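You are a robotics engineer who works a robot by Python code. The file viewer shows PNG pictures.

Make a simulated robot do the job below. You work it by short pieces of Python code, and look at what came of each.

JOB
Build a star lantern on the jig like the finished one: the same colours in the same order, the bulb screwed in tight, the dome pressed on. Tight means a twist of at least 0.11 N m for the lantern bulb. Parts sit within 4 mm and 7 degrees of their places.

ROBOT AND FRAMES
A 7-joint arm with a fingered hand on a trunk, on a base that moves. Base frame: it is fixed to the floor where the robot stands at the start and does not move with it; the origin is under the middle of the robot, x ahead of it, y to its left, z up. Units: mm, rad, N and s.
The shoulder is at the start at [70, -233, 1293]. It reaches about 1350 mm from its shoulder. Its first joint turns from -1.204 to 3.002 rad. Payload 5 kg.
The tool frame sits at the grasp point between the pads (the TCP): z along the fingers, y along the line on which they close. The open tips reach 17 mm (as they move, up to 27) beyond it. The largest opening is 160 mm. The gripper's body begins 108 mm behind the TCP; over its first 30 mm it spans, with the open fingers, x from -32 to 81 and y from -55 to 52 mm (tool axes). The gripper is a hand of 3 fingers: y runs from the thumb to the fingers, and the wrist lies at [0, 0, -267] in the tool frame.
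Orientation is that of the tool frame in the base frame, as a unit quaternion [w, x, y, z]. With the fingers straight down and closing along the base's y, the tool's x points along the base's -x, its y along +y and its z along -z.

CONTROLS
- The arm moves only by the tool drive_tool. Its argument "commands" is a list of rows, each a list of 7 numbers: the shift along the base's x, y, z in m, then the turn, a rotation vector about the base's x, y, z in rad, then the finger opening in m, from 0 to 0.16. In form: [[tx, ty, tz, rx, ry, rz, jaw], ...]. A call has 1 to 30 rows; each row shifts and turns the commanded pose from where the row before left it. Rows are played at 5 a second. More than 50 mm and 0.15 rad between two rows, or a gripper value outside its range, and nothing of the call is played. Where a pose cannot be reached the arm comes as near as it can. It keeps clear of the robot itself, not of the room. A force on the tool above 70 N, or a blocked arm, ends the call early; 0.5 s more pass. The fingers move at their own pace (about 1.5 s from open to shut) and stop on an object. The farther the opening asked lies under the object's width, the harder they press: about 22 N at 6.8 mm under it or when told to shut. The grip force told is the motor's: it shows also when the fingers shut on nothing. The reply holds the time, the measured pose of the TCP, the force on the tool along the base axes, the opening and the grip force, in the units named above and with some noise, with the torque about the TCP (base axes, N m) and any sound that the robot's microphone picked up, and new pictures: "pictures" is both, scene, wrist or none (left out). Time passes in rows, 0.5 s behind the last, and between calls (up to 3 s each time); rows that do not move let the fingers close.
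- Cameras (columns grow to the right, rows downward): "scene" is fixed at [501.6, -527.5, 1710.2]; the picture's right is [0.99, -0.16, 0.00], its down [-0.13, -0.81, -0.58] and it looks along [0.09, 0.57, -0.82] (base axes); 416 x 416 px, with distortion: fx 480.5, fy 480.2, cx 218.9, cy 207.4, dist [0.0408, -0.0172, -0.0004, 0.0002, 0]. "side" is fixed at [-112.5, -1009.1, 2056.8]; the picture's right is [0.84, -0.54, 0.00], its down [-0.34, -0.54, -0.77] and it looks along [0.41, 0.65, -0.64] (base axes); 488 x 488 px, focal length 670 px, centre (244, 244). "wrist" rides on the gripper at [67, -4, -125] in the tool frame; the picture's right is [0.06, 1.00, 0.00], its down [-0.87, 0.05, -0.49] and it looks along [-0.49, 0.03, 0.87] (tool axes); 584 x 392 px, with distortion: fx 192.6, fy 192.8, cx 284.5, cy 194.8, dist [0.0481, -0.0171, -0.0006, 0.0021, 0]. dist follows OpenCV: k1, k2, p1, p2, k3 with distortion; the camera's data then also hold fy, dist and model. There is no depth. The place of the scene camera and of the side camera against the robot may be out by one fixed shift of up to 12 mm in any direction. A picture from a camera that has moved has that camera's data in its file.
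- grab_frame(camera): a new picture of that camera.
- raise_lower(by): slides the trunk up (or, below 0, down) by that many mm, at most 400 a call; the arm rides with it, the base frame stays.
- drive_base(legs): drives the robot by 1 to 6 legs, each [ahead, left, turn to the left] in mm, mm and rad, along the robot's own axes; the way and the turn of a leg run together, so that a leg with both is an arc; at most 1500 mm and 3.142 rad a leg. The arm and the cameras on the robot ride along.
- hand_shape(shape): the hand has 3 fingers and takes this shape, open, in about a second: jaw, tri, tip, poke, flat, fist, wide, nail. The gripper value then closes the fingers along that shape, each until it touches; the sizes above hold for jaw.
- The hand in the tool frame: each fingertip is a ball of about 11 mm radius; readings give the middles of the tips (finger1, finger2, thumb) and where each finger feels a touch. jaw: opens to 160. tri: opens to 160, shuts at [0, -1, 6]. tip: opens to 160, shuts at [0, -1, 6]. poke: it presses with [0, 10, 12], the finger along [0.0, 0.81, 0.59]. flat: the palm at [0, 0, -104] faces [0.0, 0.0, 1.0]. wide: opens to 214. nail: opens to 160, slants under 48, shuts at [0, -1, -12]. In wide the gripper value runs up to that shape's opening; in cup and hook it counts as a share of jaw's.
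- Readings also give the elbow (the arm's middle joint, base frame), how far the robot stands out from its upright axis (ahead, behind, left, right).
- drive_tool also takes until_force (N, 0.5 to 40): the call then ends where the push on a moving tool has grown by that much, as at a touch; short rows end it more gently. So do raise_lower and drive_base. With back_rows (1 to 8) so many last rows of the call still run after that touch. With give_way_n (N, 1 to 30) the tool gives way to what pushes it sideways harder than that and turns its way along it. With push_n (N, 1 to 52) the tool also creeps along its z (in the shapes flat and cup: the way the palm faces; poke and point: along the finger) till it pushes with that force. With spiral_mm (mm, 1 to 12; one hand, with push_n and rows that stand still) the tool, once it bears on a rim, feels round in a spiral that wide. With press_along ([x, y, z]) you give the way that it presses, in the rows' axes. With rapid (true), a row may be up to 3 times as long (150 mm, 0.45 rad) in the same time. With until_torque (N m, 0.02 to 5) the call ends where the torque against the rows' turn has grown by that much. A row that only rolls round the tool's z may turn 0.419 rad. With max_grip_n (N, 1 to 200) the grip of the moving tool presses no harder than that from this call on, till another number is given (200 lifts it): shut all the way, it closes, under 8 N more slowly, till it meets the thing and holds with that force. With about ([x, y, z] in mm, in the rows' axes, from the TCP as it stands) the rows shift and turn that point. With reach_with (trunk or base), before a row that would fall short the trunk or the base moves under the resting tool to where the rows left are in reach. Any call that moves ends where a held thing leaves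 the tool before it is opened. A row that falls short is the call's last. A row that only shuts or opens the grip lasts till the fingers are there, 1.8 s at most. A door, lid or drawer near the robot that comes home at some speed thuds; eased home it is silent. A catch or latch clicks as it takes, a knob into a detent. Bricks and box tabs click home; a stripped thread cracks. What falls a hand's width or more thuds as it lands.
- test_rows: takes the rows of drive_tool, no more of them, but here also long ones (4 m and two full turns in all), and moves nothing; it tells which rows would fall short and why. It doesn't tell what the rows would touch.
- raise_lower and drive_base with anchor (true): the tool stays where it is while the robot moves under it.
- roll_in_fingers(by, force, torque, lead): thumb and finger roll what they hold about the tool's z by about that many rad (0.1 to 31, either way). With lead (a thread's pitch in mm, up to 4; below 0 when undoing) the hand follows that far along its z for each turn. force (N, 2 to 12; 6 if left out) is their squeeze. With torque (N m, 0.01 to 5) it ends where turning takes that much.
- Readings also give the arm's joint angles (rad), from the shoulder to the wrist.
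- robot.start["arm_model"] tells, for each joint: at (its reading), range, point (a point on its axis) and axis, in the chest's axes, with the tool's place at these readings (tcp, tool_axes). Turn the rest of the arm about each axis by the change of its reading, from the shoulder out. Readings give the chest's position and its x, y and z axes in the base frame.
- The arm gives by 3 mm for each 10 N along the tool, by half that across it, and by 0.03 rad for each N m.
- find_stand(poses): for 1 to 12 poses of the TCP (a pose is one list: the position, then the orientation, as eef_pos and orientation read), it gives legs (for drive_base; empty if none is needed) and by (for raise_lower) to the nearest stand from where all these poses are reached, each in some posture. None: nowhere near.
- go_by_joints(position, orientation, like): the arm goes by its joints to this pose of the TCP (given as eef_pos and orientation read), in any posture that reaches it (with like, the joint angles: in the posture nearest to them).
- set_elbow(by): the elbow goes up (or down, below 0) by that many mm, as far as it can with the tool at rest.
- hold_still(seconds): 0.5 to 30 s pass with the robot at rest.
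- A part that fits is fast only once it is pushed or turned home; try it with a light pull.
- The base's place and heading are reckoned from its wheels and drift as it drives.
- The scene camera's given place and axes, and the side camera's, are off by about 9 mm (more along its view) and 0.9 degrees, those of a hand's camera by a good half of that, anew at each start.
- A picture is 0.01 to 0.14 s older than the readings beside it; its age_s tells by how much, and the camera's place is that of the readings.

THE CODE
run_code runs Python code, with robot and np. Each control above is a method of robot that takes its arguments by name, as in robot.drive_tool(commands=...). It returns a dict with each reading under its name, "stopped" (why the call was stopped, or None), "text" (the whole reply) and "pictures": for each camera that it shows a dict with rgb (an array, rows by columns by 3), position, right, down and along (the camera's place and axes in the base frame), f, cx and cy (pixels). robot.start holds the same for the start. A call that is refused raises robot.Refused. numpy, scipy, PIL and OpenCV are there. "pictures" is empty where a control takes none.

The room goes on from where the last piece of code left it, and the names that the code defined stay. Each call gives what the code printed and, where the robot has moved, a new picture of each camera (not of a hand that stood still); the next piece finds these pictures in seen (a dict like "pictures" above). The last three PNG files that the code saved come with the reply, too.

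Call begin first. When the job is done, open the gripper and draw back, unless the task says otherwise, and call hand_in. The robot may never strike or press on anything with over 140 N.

Request:
begin()

```text
The code runs in /workdir/runs/start0.
t: 0.0
eef_pos: [355.6, 419.9, 1232.1]
orientation: [-0.001, 0.0, 1.0, 0.0]
force: [-0.1, -0.2, -0.7]
torque: [0.01, -0.01, 0.0]
finger_gap: 159.7
grip_force: 0.0
shape: jaw
fingertips: [[14.9, 90.4, 6.8], [-16.0, 89.9, 7.3], [0.1, -92.1, 4.8]]
joint angles: [2.201, -0.368, -1.37, 1.656, -1.461, 0.572, 2.119]
elbow: [474.5, 3.7, 1600.0]
trunk travel left (down, up): [-683.0, 257.0]
robot x, y, heading: [1.9, 2.3, -0.002]
stands out: [584.0, 280.0, 523.0, 322.0]
chest position: [3.8, -0.4, 1291.9]
chest axes: [[1.0, 0.0, -0.0033], [0.0, 1.0, -0.0005], [0.0033, 0.0005, 1.0]]
at 0 s; pictures: scene, wrist, side
```

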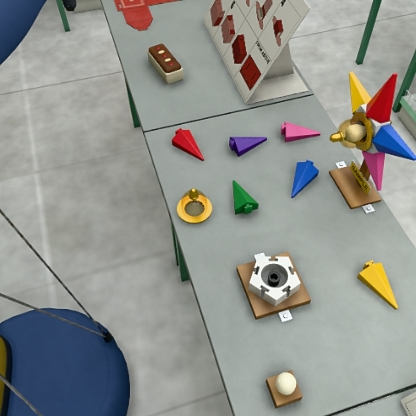

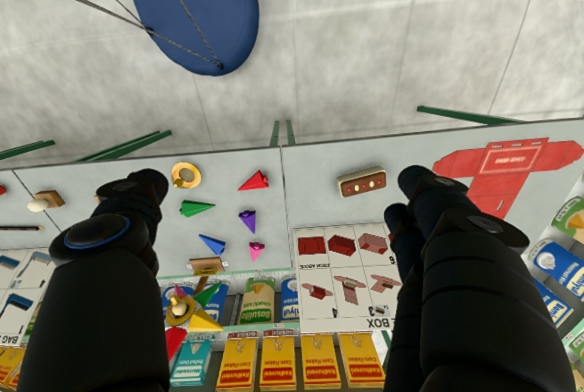

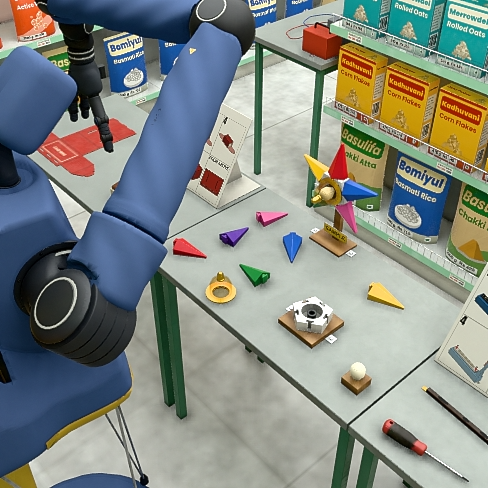

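```python
import numpy as np, cv2
from PIL import Image
s=robot.start
for k,v in s.items():
    if k!='pictures': print(k,':',v)
for c,p in s['pictures'].items():
    print(c,{k:v for k,v in p.items() if k!='rgb'})
def save(img,name,box=None,sc=3):
    if box: img=img[box[1]:box[3],box[0]:box[2]]
    Image.fromarray(img).resize((int(img.shape[1]*sc),int(img.shape[0]*sc)),Image.LANCZOS).save(name)
save(s['pictures']['scene']['rgb'],'a.png',(150,50,416,416),3.5)
save(s['pictures']['side']['rgb'],'b.png',(160,130,430,410),4)
save(s['pictures']['wrist']['rgb'],'c.png',(0,130,320,392),4)
```

```text
stopped : None
text : t: 0.0
eef_pos: [355.6, 419.9, 1232.1]
orientation: [-0.001, 0.0, 1.0, 0.0]
force: [-0.1, -0.2, -0.7]
torque: [0.01, -0.01, 0.0]
finger_gap: 159.7
grip_force: 0.0
shape: jaw
fingertips: [[14.9, 90.4, 6.8], [-16.0, 89.9, 7.3], [0.1, -92.1, 4.8]]
joint angles: [2.201, -0.368, -1.37, 1.656, -1.461, 0.572, 2.119]
elbow: [474.5, 3.7, 1600.0]
trunk travel left (down, up): [-683.0, 257.0]
robot x, y, heading: [1.9, 2.3, -0.002]
stands out: [584.0, 280.0, 523.0, 322.0]
chest position: [3.8, -0.4, 1291.9]
chest axes: [[1.0, 0.0, -0.0033], [0.0, 1.0, -0.0005], [0.0033, 0.0005, 1.0]]
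t : 0.0
eef_pos : [355.6, 419.9, 1232.1]
orientation : [-0.001, 0.0, 1.0, 0.0]
force : [-0.1, -0.2, -0.7]
torque : [0.01, -0.01, 0.0]
finger_gap : 159.7
grip_force : 0.0
shape : jaw
fingertips : [[14.9, 90.4, 6.8], [-16.0, 89.9, 7.3], [0.1, -92.1, 4.8]]
joint angles : [2.201, -0.368, -1.37, 1.656, -1.461, 0.572, 2.119]
elbow : [474.5, 3.7, 1600.0]
trunk travel left (down, up) : [-683.0, 257.0]
robot x, y, heading : [1.9, 2.3, -0.002]
stands out : [584.0, 280.0, 523.0, 322.0]
chest position : [3.8, -0.4, 1291.9]
chest axes : [[1.0, 0.0, -0.0033], [0.0, 1.0, -0.0005], [0.0033, 0.0005, 1.0]]
arm_model : {'at': [2.20086, -0.36861, -1.36939, 1.65667, -1.46067, 0.57299, 2.11831], 'range': [[-1.15192, 2.96706], [-0.40143, 2.56563], [-2.56563, 2.56563], [0.03491, 2.51327], [-1.46608, 1.46608], [-2.00713, 2.00713], [-3.00197, 3.00197]], 'point': [[65.7, -146.0, 0.7], [65.7, -233.9, 0.6], [192.4, -173.2, 93.7], [472.8, 2.8, 309.0], [302.1, 392.4, 289.5], [346.1, 419.0, 210.6], [346.4, 419.0, 155.6]], 'axis': [[0.0, -1.0, -0.0005], [0.5919, 0.0004, -0.806], [0.7519, 0.3601, 0.5523], [-0.5218, -0.187, 0.8323], [0.7145, 0.4372, 0.5462], [-0.5205, 0.8539, -0.0025], [0.0054, 0.0004, -1.0]], 'slides': [False, False, False, False, False, False, False], 'tcp': [347.5, 419.1, -56.1], 'tool_axes': [[-1.0, 0.0, -0.0054], [0.0, 1.0, 0.0004], [0.0054, 0.0004, -1.0]]}
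scene {'position': array([ 501.6, -527.5, 1710.2]), 'right': array([ 0.9873, -0.1588,  0.    ]), 'down': array([-0.1295, -0.805 , -0.579 ]), 'along': array([ 0.092 ,  0.5716, -0.8153]), 'f': 480.5, 'cx': 218.9, 'cy': 207.4, 'fy': 480.2, 'dist': array([ 0.0408, -0.0172, -0.0004,  0.0002,  0.    ]), 'model': 'radial', 'age_s': 0.071}
wrist {'position': array([ 288.5,  417.2, 1357.4]), 'right': array([-0.0628,  0.9981, -0.0014]), 'down': array([0.8696, 0.0554, 0.4908]), 'along': array([ 0.4898,  0.0296, -0.8713]), 'f': 192.6, 'cx': 284.5, 'cy': 194.8, 'fy': 192.8, 'dist': array([ 0.0481, -0.0171, -0.0006,  0.0021,  0.    ]), 'model': 'radial', 'age_s': 0.028}
side {'position': array([ -112.5, -1009.1,  2056.8]), 'right': array([ 0.844 , -0.5364,  0.    ]), 'down': array([-0.3437, -0.5407, -0.7678]), 'along': array([ 0.4118,  0.648 , -0.6407]), 'f': 670.4, 'cx': 244.0, 'cy': 244.0, 'age_s': 0.068}
at 0 s; pictures: a.png, b.png, c.png
```

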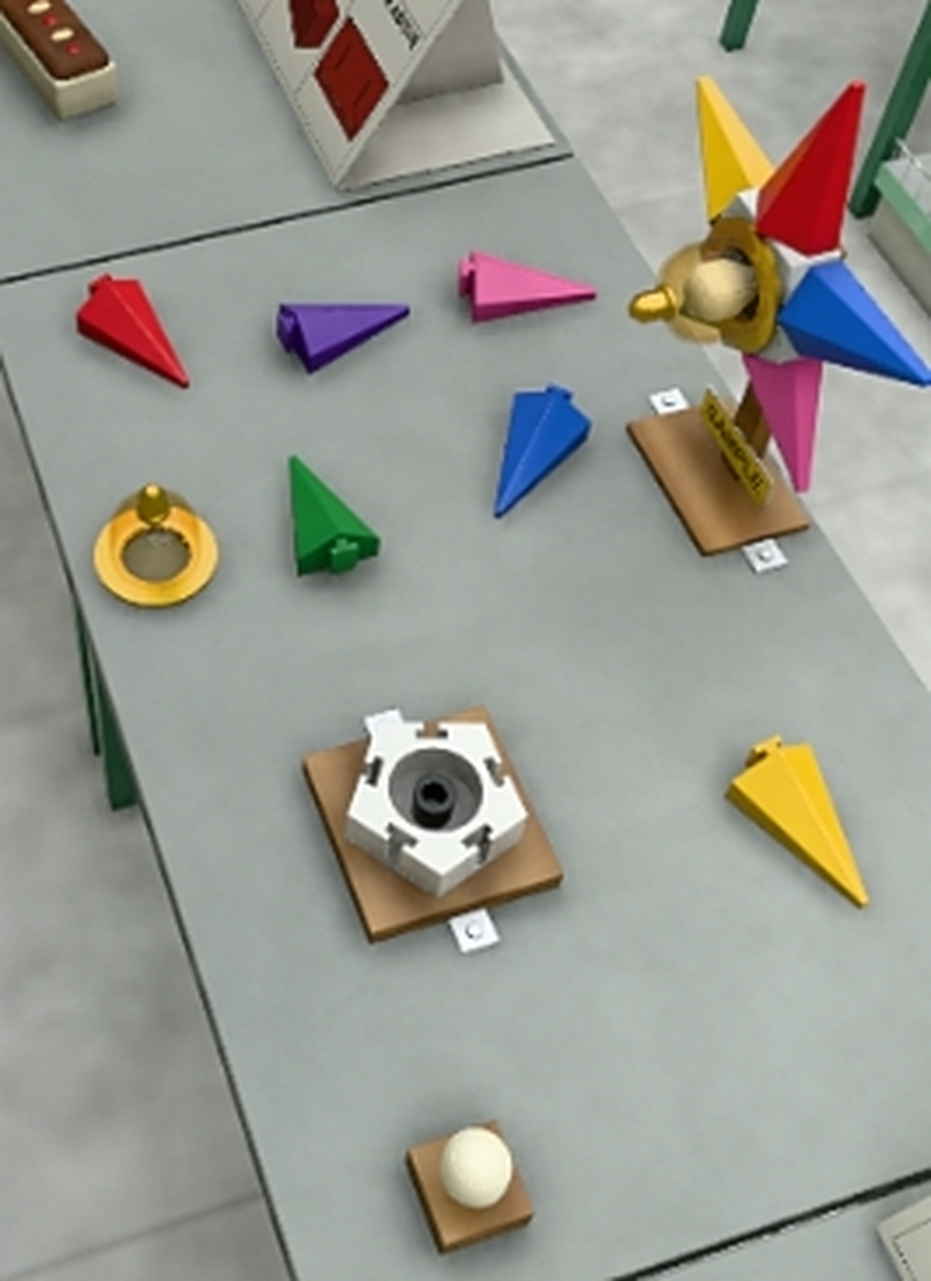

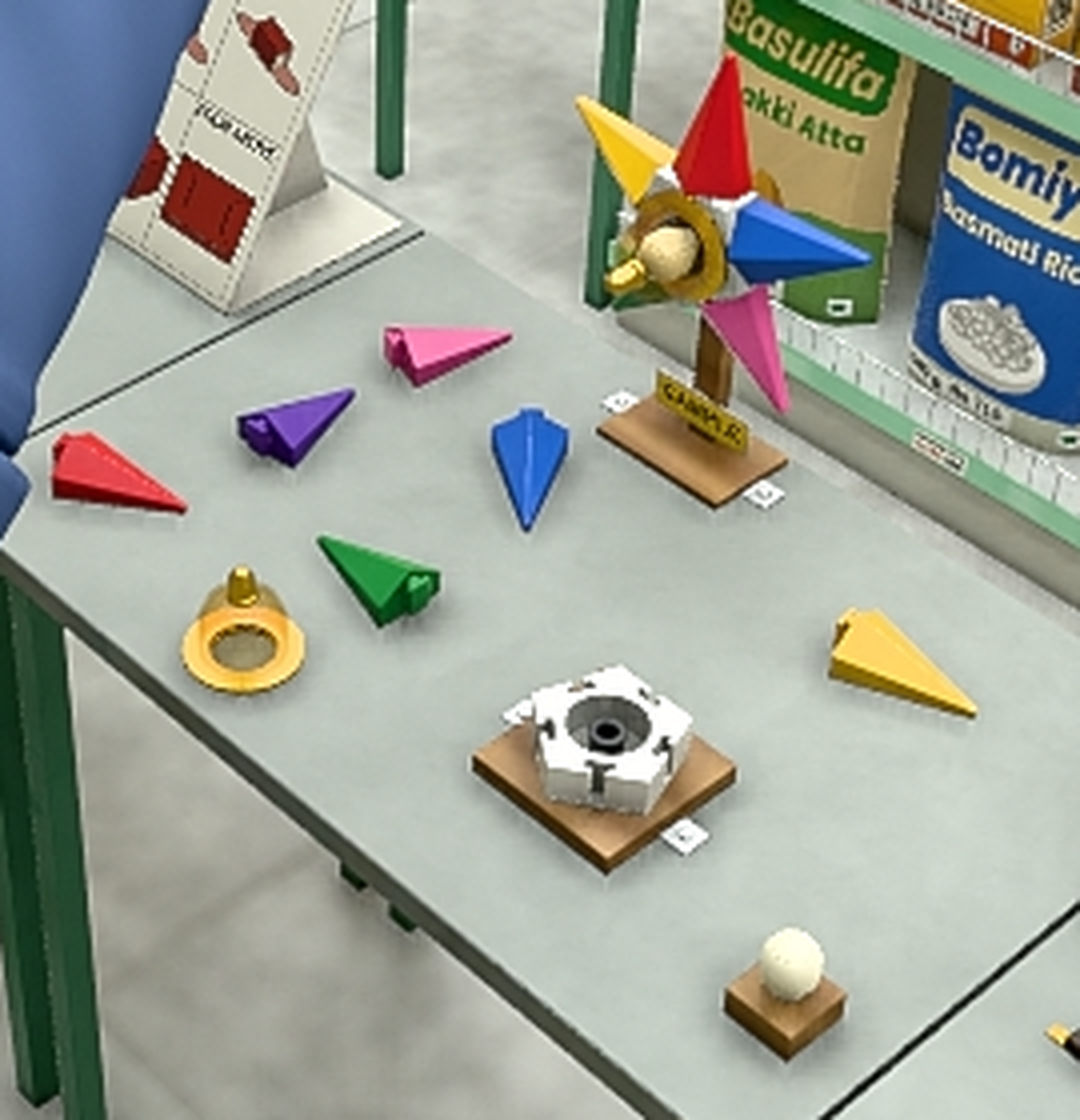

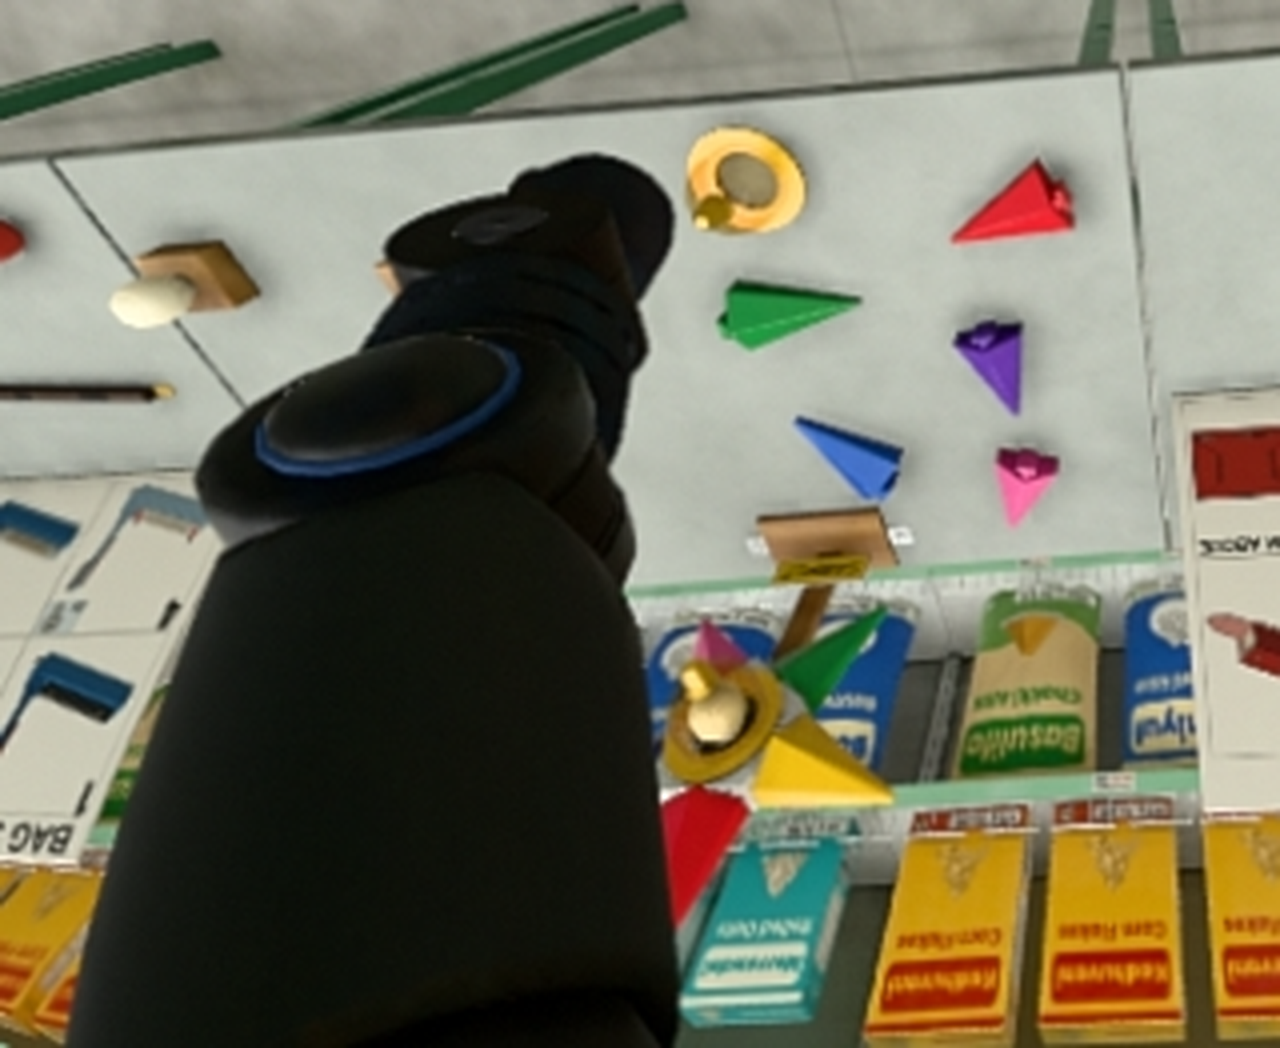

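```python
from scipy.spatial.transform import Rotation as Rot
np.set_printoptions(precision=3,suppress=True,linewidth=150)
def K(p): return np.array([[p['f'],0,p['cx']],[0,p.get('fy',p['f']),p['cy']],[0,0,1.]])
def D(p): return np.array(p.get('dist',np.zeros(5)),float)
def Rc(p): return np.array([p['right'],p['down'],p['along']],float)
def ray(p,uv):
    n=cv2.undistortPointsIter(np.array(uv,float).reshape(1,1,2),K(p),D(p),None,None,(3,50,1e-9)).ravel()
    d=Rc(p).T@np.array([n[0],n[1],1]); return np.array(p['position'],float),d/np.linalg.norm(d)
def proj(p,X):
    X=np.atleast_2d(np.array(X,float)); c=(X-p['position'])@Rc(p).T
    return cv2.projectPoints(c.reshape(-1,1,3),np.zeros(3),np.zeros(3),K(p),D(p))[0].reshape(-1,2)
def onz(p,uv,z):
    o,d=ray(p,uv); return o+d*(z-o[2])/d[2]
def tri(obs):
    A=np.zeros((3,3));b=np.zeros(3);rs=[ray(p,uv) for p,uv in obs]
    for o,d in rs:
        M=np.eye(3)-np.outer(d,d);A+=M;b+=M@o
    X=np.linalg.solve(A,b)
    return X,[round(float(np.linalg.norm(np.cross(X-o,d))),1) for o,d in rs]
P0=s['pictures']
sc=lambda u,v:(150+u/3.5-.36,50+v/3.5-.36)
sd=lambda u,v:(160+u/4-.375,130+v/4-.375)
wr=lambda u,v:(u/4-.375,130+v/4-.375)
pts={'redtip':((187,385),(186,510),(953,240)),'purptip':((409,311),(354,392),(1017,414)),'pinktip':((596,294),(512,336),(1015,526)),
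'bluetip':((498,516),(527,530),(796,419)),'greentip':((293,458),(319,538),(861,299)),'yeltip':((865,904),(976,714),None),
'bulb':((476,1167),(792,962),(150,301)),'domeknob':((152,497),(241,578),(708,214)),'socket':((433,793),(606,731),None),
'jigcorner':((372,935),(608,862),None),'sample red tip':((858,84),(730,57),None),'sample knob':((640,305),(612,283),(693,675)),'sample blue':((930,380),(870,259),None)}
for k,(a,b,c) in pts.items():
    o=[(P0['scene'],sc(*a)),(P0['side'],sd(*b))]
    if c:o.append((P0['wrist'],wr(*c)))
    print(k,*tri(o),tri(o[:2])[0])
```

```text
redtip [589.059 280.504 786.817] [5.8, 10.0, 9.1] [590.767 298.277 765.582]
purptip [765.496 329.46  789.008] [9.3, 10.8, 13.0] [769.507 347.107 765.717]
pinktip [908.993 324.514 789.973] [10.5, 11.3, 15.8] [917.315 344.52  761.817]
bluetip [781.222 125.9   794.162] [7.4, 10.8, 11.3] [785.8   139.77  771.951]
greentip [651.528 199.362 790.197] [6.5, 9.9, 7.7] [655.277 216.003 768.646]
yeltip [ 917.962 -183.839  792.207] [5.7, 5.7] [ 917.962 -183.839  792.207]
bulb [ 650.418 -309.83   850.066] [3.9, 8.5, 5.5] [ 653.538 -304.149  834.002]
domeknob [544.606 127.178 858.717] [5.9, 9.0, 5.2] [547.266 142.616 839.512]
socket [682.772 -87.415 819.77 ] [5.7, 5.7] [682.772 -87.415 819.77 ]
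jigcorner [ 633.316 -157.933  792.408] [5.2, 5.2] [ 633.316 -157.933  792.408]
sample red tip [ 963.865  178.474 1089.125] [5.6, 5.6] [ 963.865  178.474 1089.125]
sample knob [839.024 122.607 996.325] [9.6, 13.4, 16.6] [855.271 151.992 957.523]
sample blue [ 960.172   14.499 1022.254] [6.0, 6.0] [ 960.172   14.499 1022.254]
at 0 s; pictures: none, as the robot has not moved
```

```python
last={'r':s}
def Rq(q): return Rot.from_quat([q[1],q[2],q[3],q[0]])
def qR(R): 
    x,y,z,w=R.as_quat(); return [w,x,y,z]
def down(yaw_deg=0):  # yaw 0: tool x = -X, tool y=+Y
    return Rot.from_euler('z',yaw_deg,degrees=True)*Rq([0,0,1,0])
def pose(r=None):
    r=r or last['r']; return np.array(r['eef_pos'],float),Rq(r['orientation'])
def yaw_of(R):
    m=R.as_matrix(); return np.degrees(np.arctan2(-m[1,0],-m[0,0]))
def brief(r):
    p,R=pose(r)
    print('t',r['t'],'pos',p,'yaw %.1f'%yaw_of(R),'z-ax',R.as_matrix()[:,2],'F',r['force'],'T',r['torque'],'gap',r['finger_gap'],'grip',r['grip_force'],'| stop:',r['stopped'])
    known=('t','eef_pos','orientation','force','torque','finger_gap','grip_force','shape','fingertips','joint angles','elbow','trunk travel left (down, up)','robot x, y, heading','stands out','chest position','chest axes')
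    for l in r['text'].split('\n'):
        if l.split(':')[0] not in known: print('   ',l)
state={'jaw':0.16}
def rows_to(p,R,jaw=None,step=40,rstep=0.12,frm=None,n=None):
    p0,R0=frm or pose()
    jaw=state['jaw'] if jaw is None else jaw
    dp=np.array(p,float)-p0; rv=(R*R0.inv()).as_rotvec()
    n=n or max(1,int(np.ceil(max(np.linalg.norm(dp)/step,np.linalg.norm(rv)/rstep))))
    return [list(dp/n/1000)+list(rv/n)+[jaw] for _ in range(n)]
def drive(rows,quiet=False,**kw):
    r=robot.drive_tool(commands=[[float(x) for x in w] for w in rows],**kw); last['r']=r; state['jaw']=rows[-1][6]
    if not quiet: brief(r)
    return r
rows=rows_to([560,-80,1020],down(0))
print(robot.test_rows(commands=rows)['text'])
for nm,p in dict(pink=[860,325,800],yel=[880,-140,800],red=[560,310,800],jig=[683,-87,830]).items():
    print(nm,robot.find_stand(poses=[p+qR(down(y)) for y in (0,90,-90,180)])['text'])
```

```text
every row is in reach
fingertips at the last pose, as now bent (base frame): [[543.0, 10.0, 1015.0], [573.0, 10.0, 1015.0], [558.0, -172.0, 1017.0]]
pink legs: [[75.0, 150.0, 0.0]]
by: 0.0
yel legs: []
by: 0.0
red legs: []
by: 0.0
jig legs: []
by: 0.0
at 0 s; pictures: scene, wrist, side
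```

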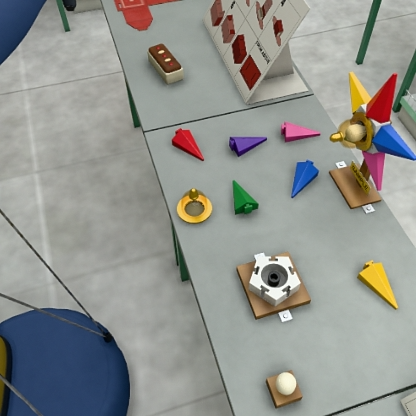

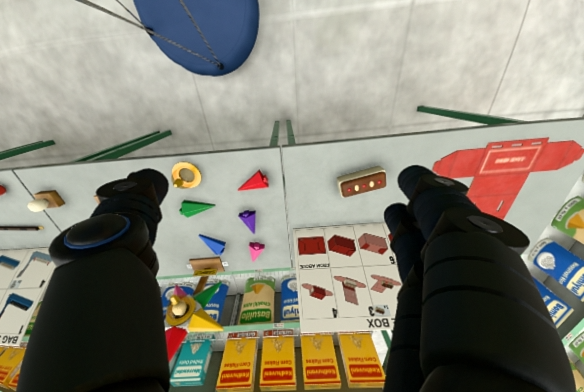

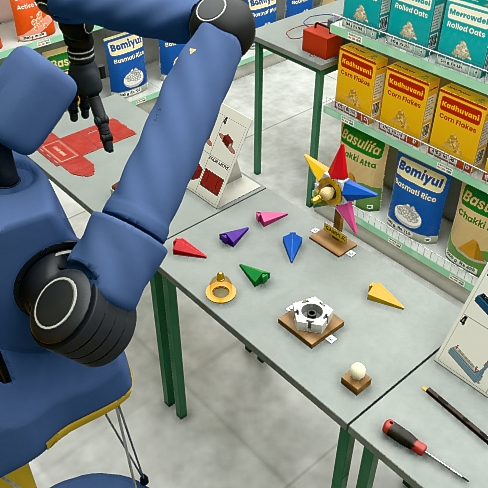

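```python
import pickle
V={}
def snap(name):
    r=robot.grab_frame(camera='wrist'); p=dict(r['pictures']['wrist'])
    if 'eef_pos' in r: last['r']=r
    p['tp'],p['tR']=pose(); V[name]=p; return p
drive(rows_to([600,150,1000],down(0)))
robot.hold_still(seconds=0.5)
r=robot.grab_frame(camera='wrist'); print(r.keys(), r['text'])
p=snap('v1'); save(p['rgb'],'a.png',None,2.5)
```

```text
t 3.5 pos [596.2 149.  999.9] yaw -0.0 z-ax [-0.002  0.    -1.   ] F [-1.1, 0.3, 0.0] T [0.0, 0.0, 0.01] gap 159.8 grip 0.0 | stop: None
    joints allow a turn about the tool's z of: [1.222, -5.061]
dict_keys(['stopped', 'text', 'taken', 'pictures']) taken
at 4 s; pictures: scene, wrist, side, a.png
```

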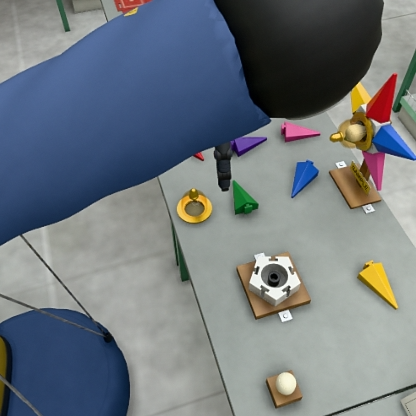

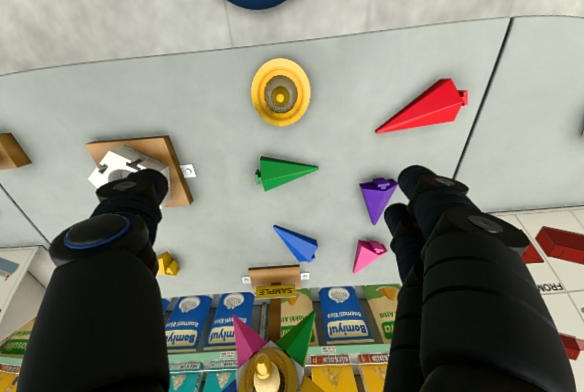

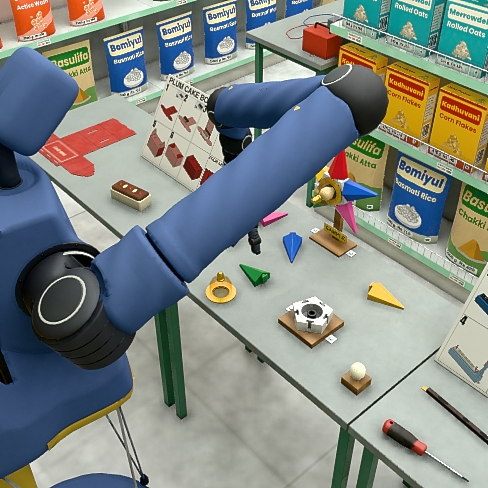

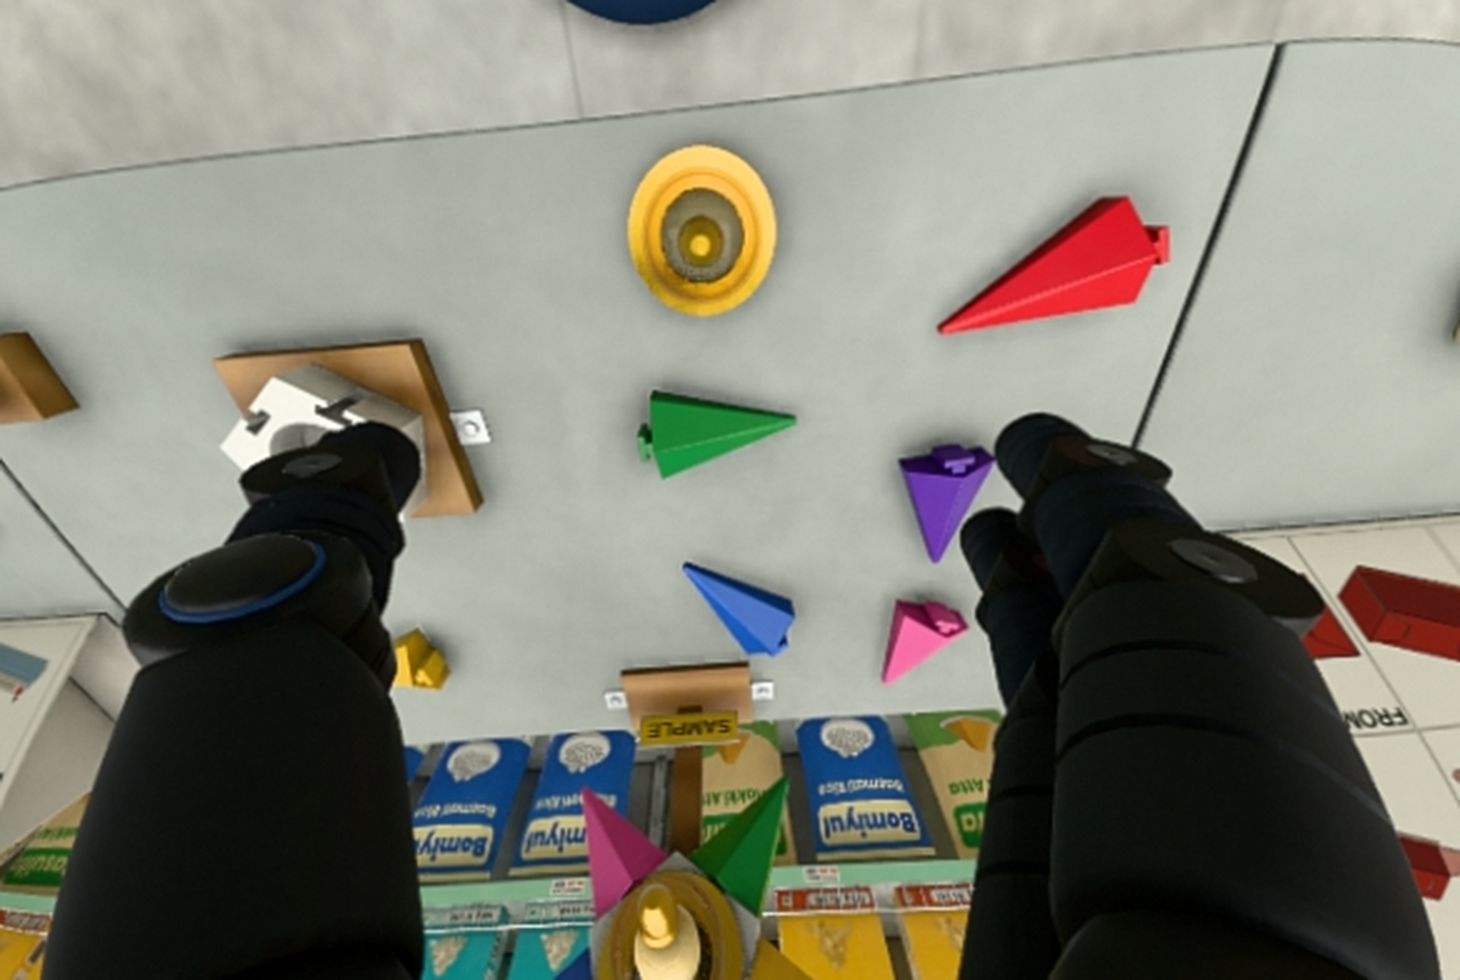

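```python
def still(t=0.5):
    r=robot.hold_still(seconds=t); last['r']=r; return r
def goto(p,R,jaw=None,step=40,rstep=0.12,fix=1,quiet=False,**kw):
    rows=rows_to(p,R,jaw,step,rstep)
    while rows:
        r=drive(rows[:30],quiet=True,**kw); rows=rows[30:]
        if r['stopped']: brief(r); raise RuntimeError('stopped: %s'%r['stopped'])
    for i in range(fix):
        still(); p1,R1=pose()
        if np.linalg.norm(p1-p)>0.5 or (R*R1.inv()).magnitude()>0.004:
            if np.linalg.norm(p1-p)>15: brief(r); raise RuntimeError('far off')
            r=drive(rows_to(p,R,jaw),quiet=True,**kw)
    if not quiet: brief(r)
    return r
def snap(name):
    still(); r=robot.grab_frame(camera='wrist'); p=dict(r['pictures']['wrist'])
    p['tp'],p['tR']=pose(); V[name]=p; return p
goto([683,-87,1000],down(0))
goto([690,-87,890],down(0))
for i in range(4):
    r=still(); print(r['eef_pos'],r['orientation'],r['force'])
p=snap('j0'); save(p['rgb'],'a.png',(170,40,410,280),5)
print(p['position'],p['tp'])
```

```text
t 7.5 pos [ 681.3  -87.3 1001.9] yaw 0.0 z-ax [ 0.004 -0.002 -1.   ] F [0.2, 0.5, -0.6] T [0.01, 0.01, -0.01] gap 159.8 grip 0.0 | stop: None
    joints allow a turn about the tool's z of: [1.571, -4.538]
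t 9.6 pos [689.7 -86.4 890.7] yaw -0.0 z-ax [-0.004 -0.002 -1.   ] F [0.0, -0.1, -0.7] T [0.0, 0.03, -0.01] gap 159.8 grip 0.1 | stop: None
    joints allow a turn about the tool's z of: [1.571, -4.538]
[689.6, -86.7, 890.6] [-0.002, 0.0, 1.0, -0.001] [0.5, -0.2, -1.2]
[689.6, -86.7, 890.6] [-0.002, 0.0, 1.0, -0.001] [0.0, -0.4, 0.1]
[689.5, -86.7, 890.6] [-0.002, 0.0, 1.0, -0.001] [-0.1, 0.5, 0.1]
[689.6, -86.7, 890.6] [-0.002, 0.0, 1.0, -0.001] [-0.4, 0.0, 0.1]
[ 623.1  -90.6 1015.8] [689.6 -86.7 890.6]
at 12 s; pictures: scene, wrist, side, a.png
```

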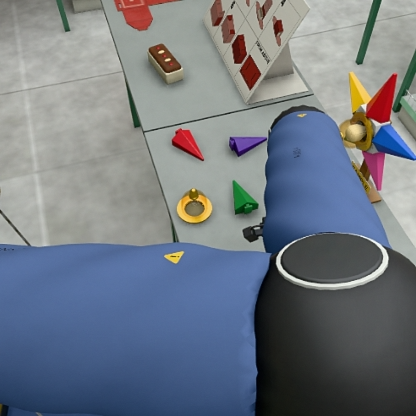

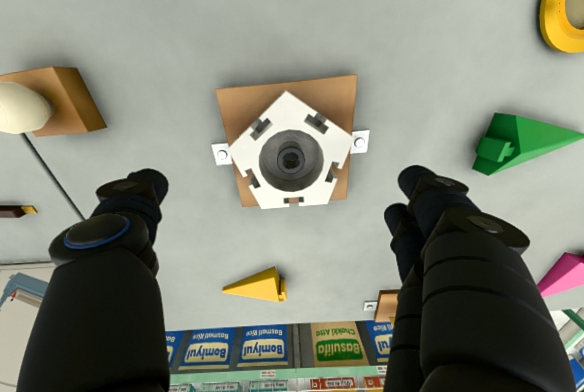

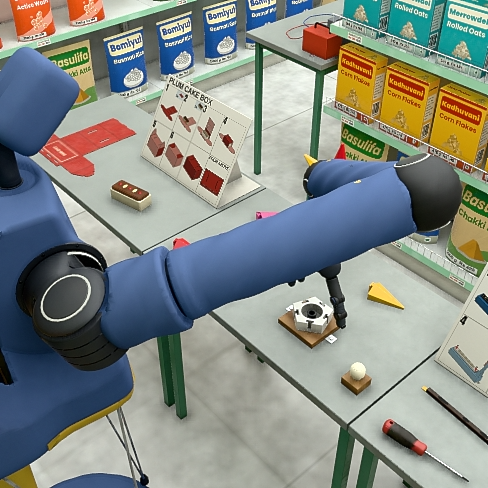

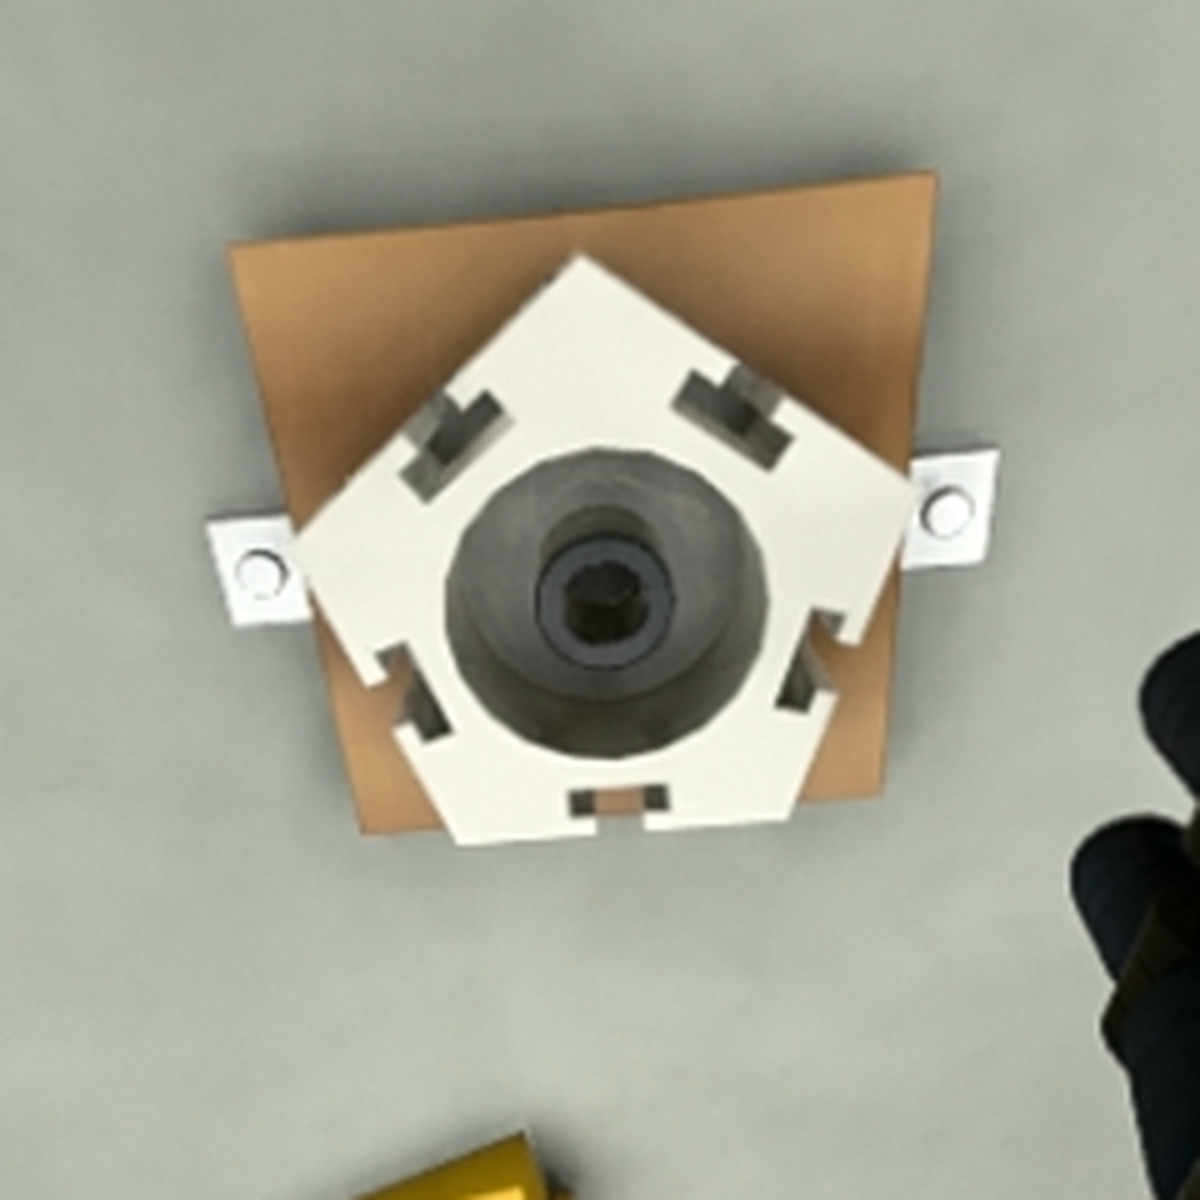

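```python
C=np.array([683,-87,0.])
def viewpose(c,yaw,z,ahead=7,side=0):
    a=np.radians(yaw); return [c[0]+ahead*np.cos(a)-side*np.sin(a),c[1]+ahead*np.sin(a)+side*np.cos(a),z]
for nm,yaw,z,ah in [('j1',-70,890,30),('j2',0,950,60),('j3',80,890,30),('j4',160,890,30),('j5',230,890,10)]:
    rows=rows_to(viewpose(C,yaw,z,ah),down(yaw))
    t=robot.test_rows(commands=[[float(x) for x in w] for w in rows])['text']
    if not t.startswith('every'): print(nm,t); break
    goto(viewpose(C,yaw,z,ah),down(yaw),fix=0); print(last['r']['joint angles'],last['r']['elbow'])
    snap(nm)
ims=[cv2.resize(V[k]['rgb'][0:260,160:420],None,fx=2,fy=2,interpolation=cv2.INTER_CUBIC) for k in ['j0','j1','j2','j3','j4','j5'] if k in V]
while len(ims)<6: ims.append(ims[0]*0)
Image.fromarray(np.vstack([np.hstack(ims[:3]),np.hstack(ims[3:])])).save('a.png')
```

```text
t 14.8 pos [ 695.8 -114.   889.7] yaw -70.2 z-ax [-0.     0.003 -1.   ] F [-0.2, 0.3, -0.3] T [-0.02, 0.01, -0.03] gap 159.8 grip 0.1 | stop: None
    joints allow a turn about the tool's z of: [0.349, -5.76]
[1.892, 0.504, -2.108, 1.96, -1.121, 0.115, 2.632] [555.2, -477.3, 1435.2]
t 17.9 pos [743.1 -85.4 948.2] yaw 0.3 z-ax [-0.     0.002 -1.   ] F [-0.2, 0.2, 0.6] T [0.0, -0.02, -0.02] gap 159.8 grip 0.1 | stop: None
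    joints allow a turn about the tool's z of: [1.571, -4.538]
[2.028, 0.398, -2.201, 1.857, -1.035, 0.281, 1.398] [552.8, -421.0, 1508.0]
t 21.3 pos [687.5 -58.8 889. ] yaw 79.8 z-ax [ 0.  0. -1.] F [-0.2, -0.1, 0.2] T [0.04, -0.02, 0.0] gap 159.8 grip 0.0 | stop: None
    joints allow a turn about the tool's z of: [2.967, -3.142]
[1.97, 0.361, -2.22, 1.958, -0.977, 0.162, 0.133] [575.0, -404.9, 1482.8]
t 24.7 pos [655.1 -76.7 890.6] yaw 160.3 z-ax [ 0.005  0.003 -1.   ] F [0.3, -0.6, 0.4] T [-0.01, 0.0, 0.01] gap 159.8 grip 0.1 | stop: None
    joints allow a turn about the tool's z of: [4.363, -1.745]
[1.997, 0.393, -2.244, 2.049, -0.955, 0.126, -1.232] [559.0, -418.4, 1491.6]
t 27.7 pos [676.  -93.6 890.1] yaw -129.7 z-ax [-0.001  0.002 -1.   ] F [-0.2, -0.1, 1.4] T [0.02, -0.02, -0.01] gap 159.8 grip 0.1 | stop: None
    joints allow a turn about the tool's z of: [5.585, -0.524]
[1.995, 0.415, -2.253, 2.005, -0.965, 0.148, -2.515] [560.9, -432.4, 1489.8]
at 28 s; pictures: scene, wrist, side, a.png
```

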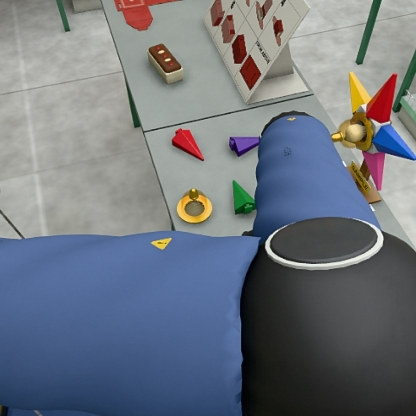

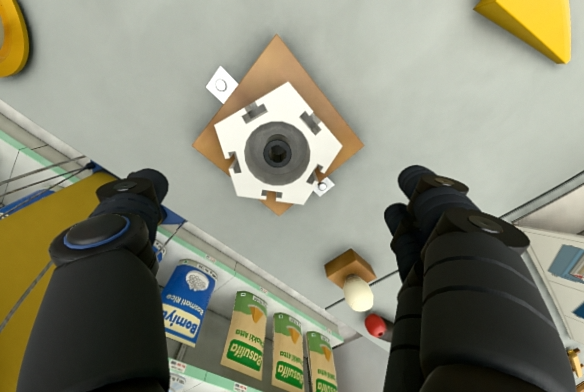

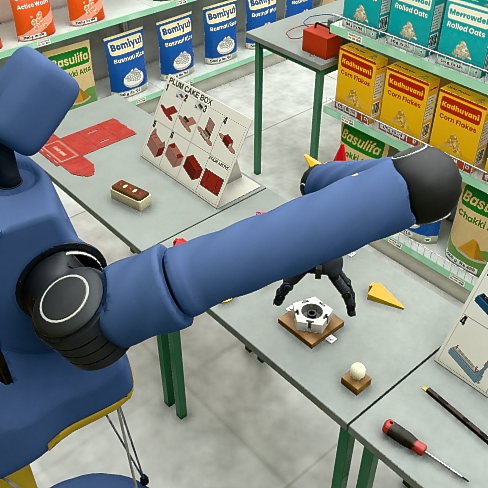

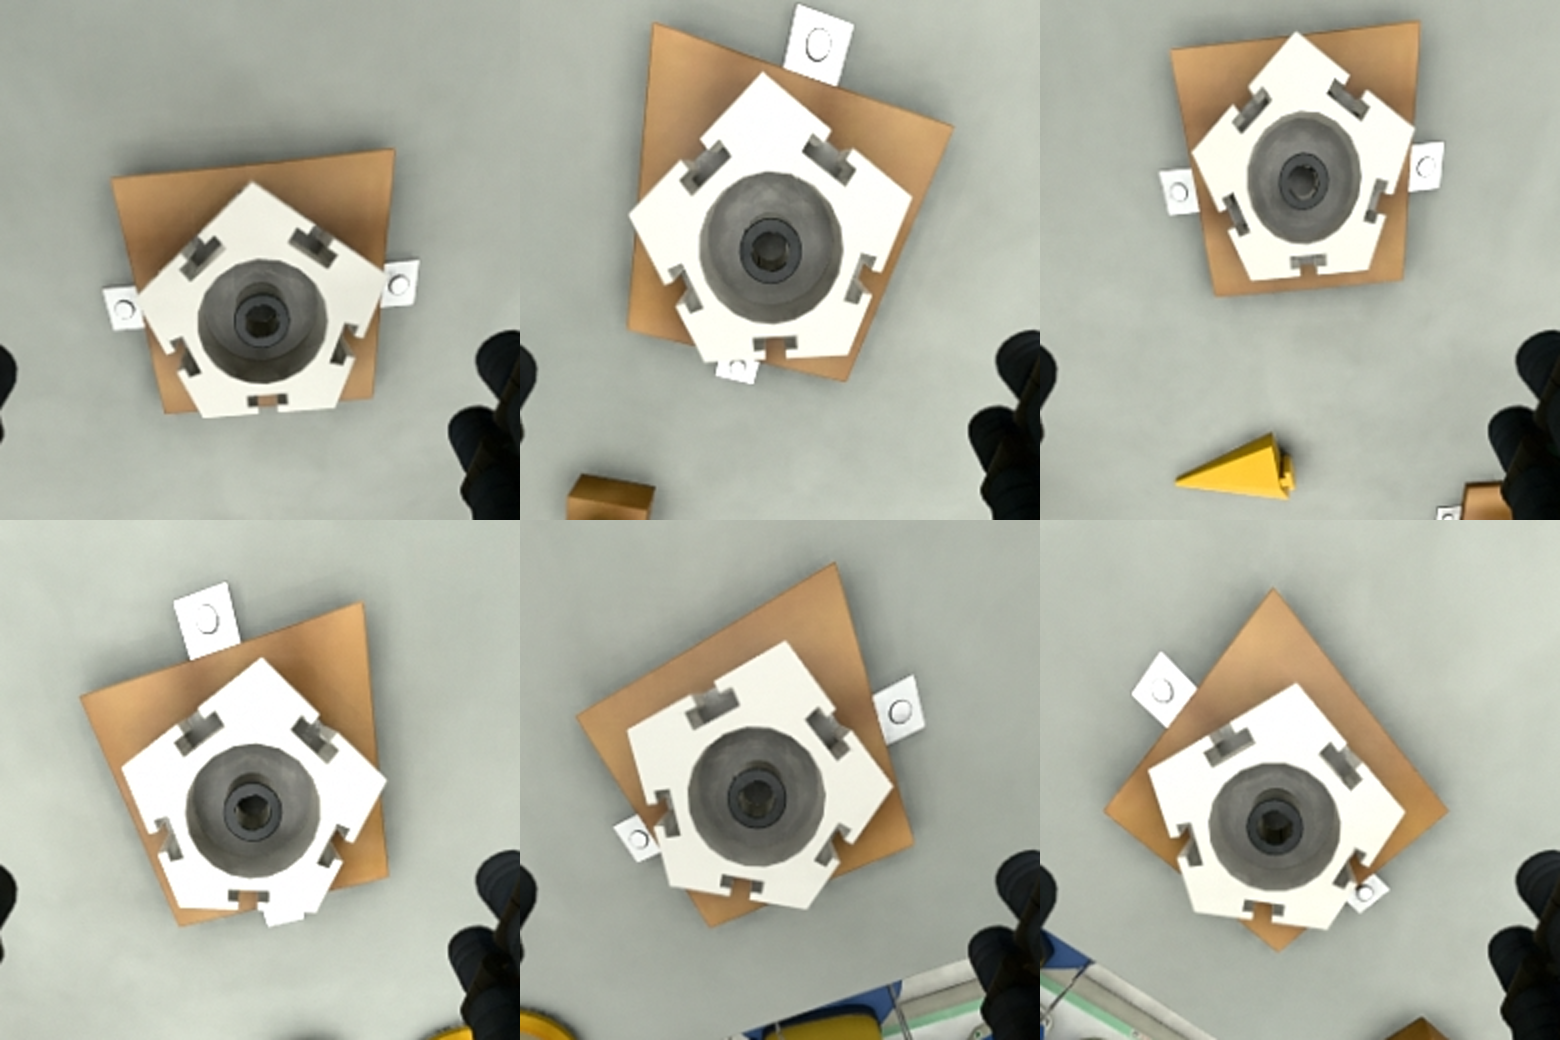

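```python
def tgoto(p,R,**kw):
    rows=rows_to(p,R)
    t=robot.test_rows(commands=[[float(x) for x in w] for w in rows[:30]])['text']
    if not t.startswith('every'): print(t); raise RuntimeError('reach')
    return goto(p,R,**kw)
tgoto([683,-87,930],down(115),fix=0,quiet=True)
tgoto([683,-87,930],down(0),fix=0,quiet=True)
for nm,p,R in [('j6',[665,-87,910],Rot.from_euler('y',28,degrees=True)*down(0)),('j7',[650,-87,900],Rot.from_euler('y',-22,degrees=True)*down(0)),
               ('j8',[690,-70,930],Rot.from_euler('x',-25,degrees=True)*down(0)),('j9',[690,-105,930],Rot.from_euler('x',20,degrees=True)*down(0))]:
    tgoto(p,R,fix=0); snap(nm)
ims=[cv2.resize(V[k]['rgb'][20:300,160:420],None,fx=2,fy=2,interpolation=cv2.INTER_CUBIC) for k in ['j6','j7','j8','j9'] if k in V]
Image.fromarray(np.vstack([np.hstack(ims[:2]),np.hstack(ims[2:])])).save('a.png')
```

```text
t 37.3 pos [666.5 -87.9 911.2] yaw 0.4 z-ax [-0.471  0.009 -0.882] F [-0.3, 0.0, 0.1] T [-0.01, 0.04, 0.06] gap 159.8 grip 0.1 | stop: None
    joints allow a turn about the tool's z of: [1.745, -4.363]
t 39.8 pos [649.6 -87.9 900.6] yaw -0.2 z-ax [ 0.373 -0.001 -0.928] F [0.0, 0.2, 0.0] T [0.04, 0.0, -0.02] gap 159.8 grip 0.1 | stop: None
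    joints allow a turn about the tool's z of: [1.222, -4.712]
t 41.6 pos [690.8 -68.4 927.9] yaw -0.1 z-ax [-0.006 -0.422 -0.907] F [-0.4, -0.1, 0.0] T [-0.03, 0.0, -0.01] gap 159.8 grip 0.0 | stop: None
    joints allow a turn about the tool's z of: [1.396, -4.538]
t 44.0 pos [ 688.6 -105.8  931.6] yaw 0.0 z-ax [-0.002  0.339 -0.941] F [0.0, 0.7, -0.6] T [0.06, 0.0, 0.0] gap 159.8 grip 0.0 | stop: None
    joints allow a turn about the tool's z of: [1.745, -4.363]
at 44 s; pictures: scene, wrist, side, a.png
```

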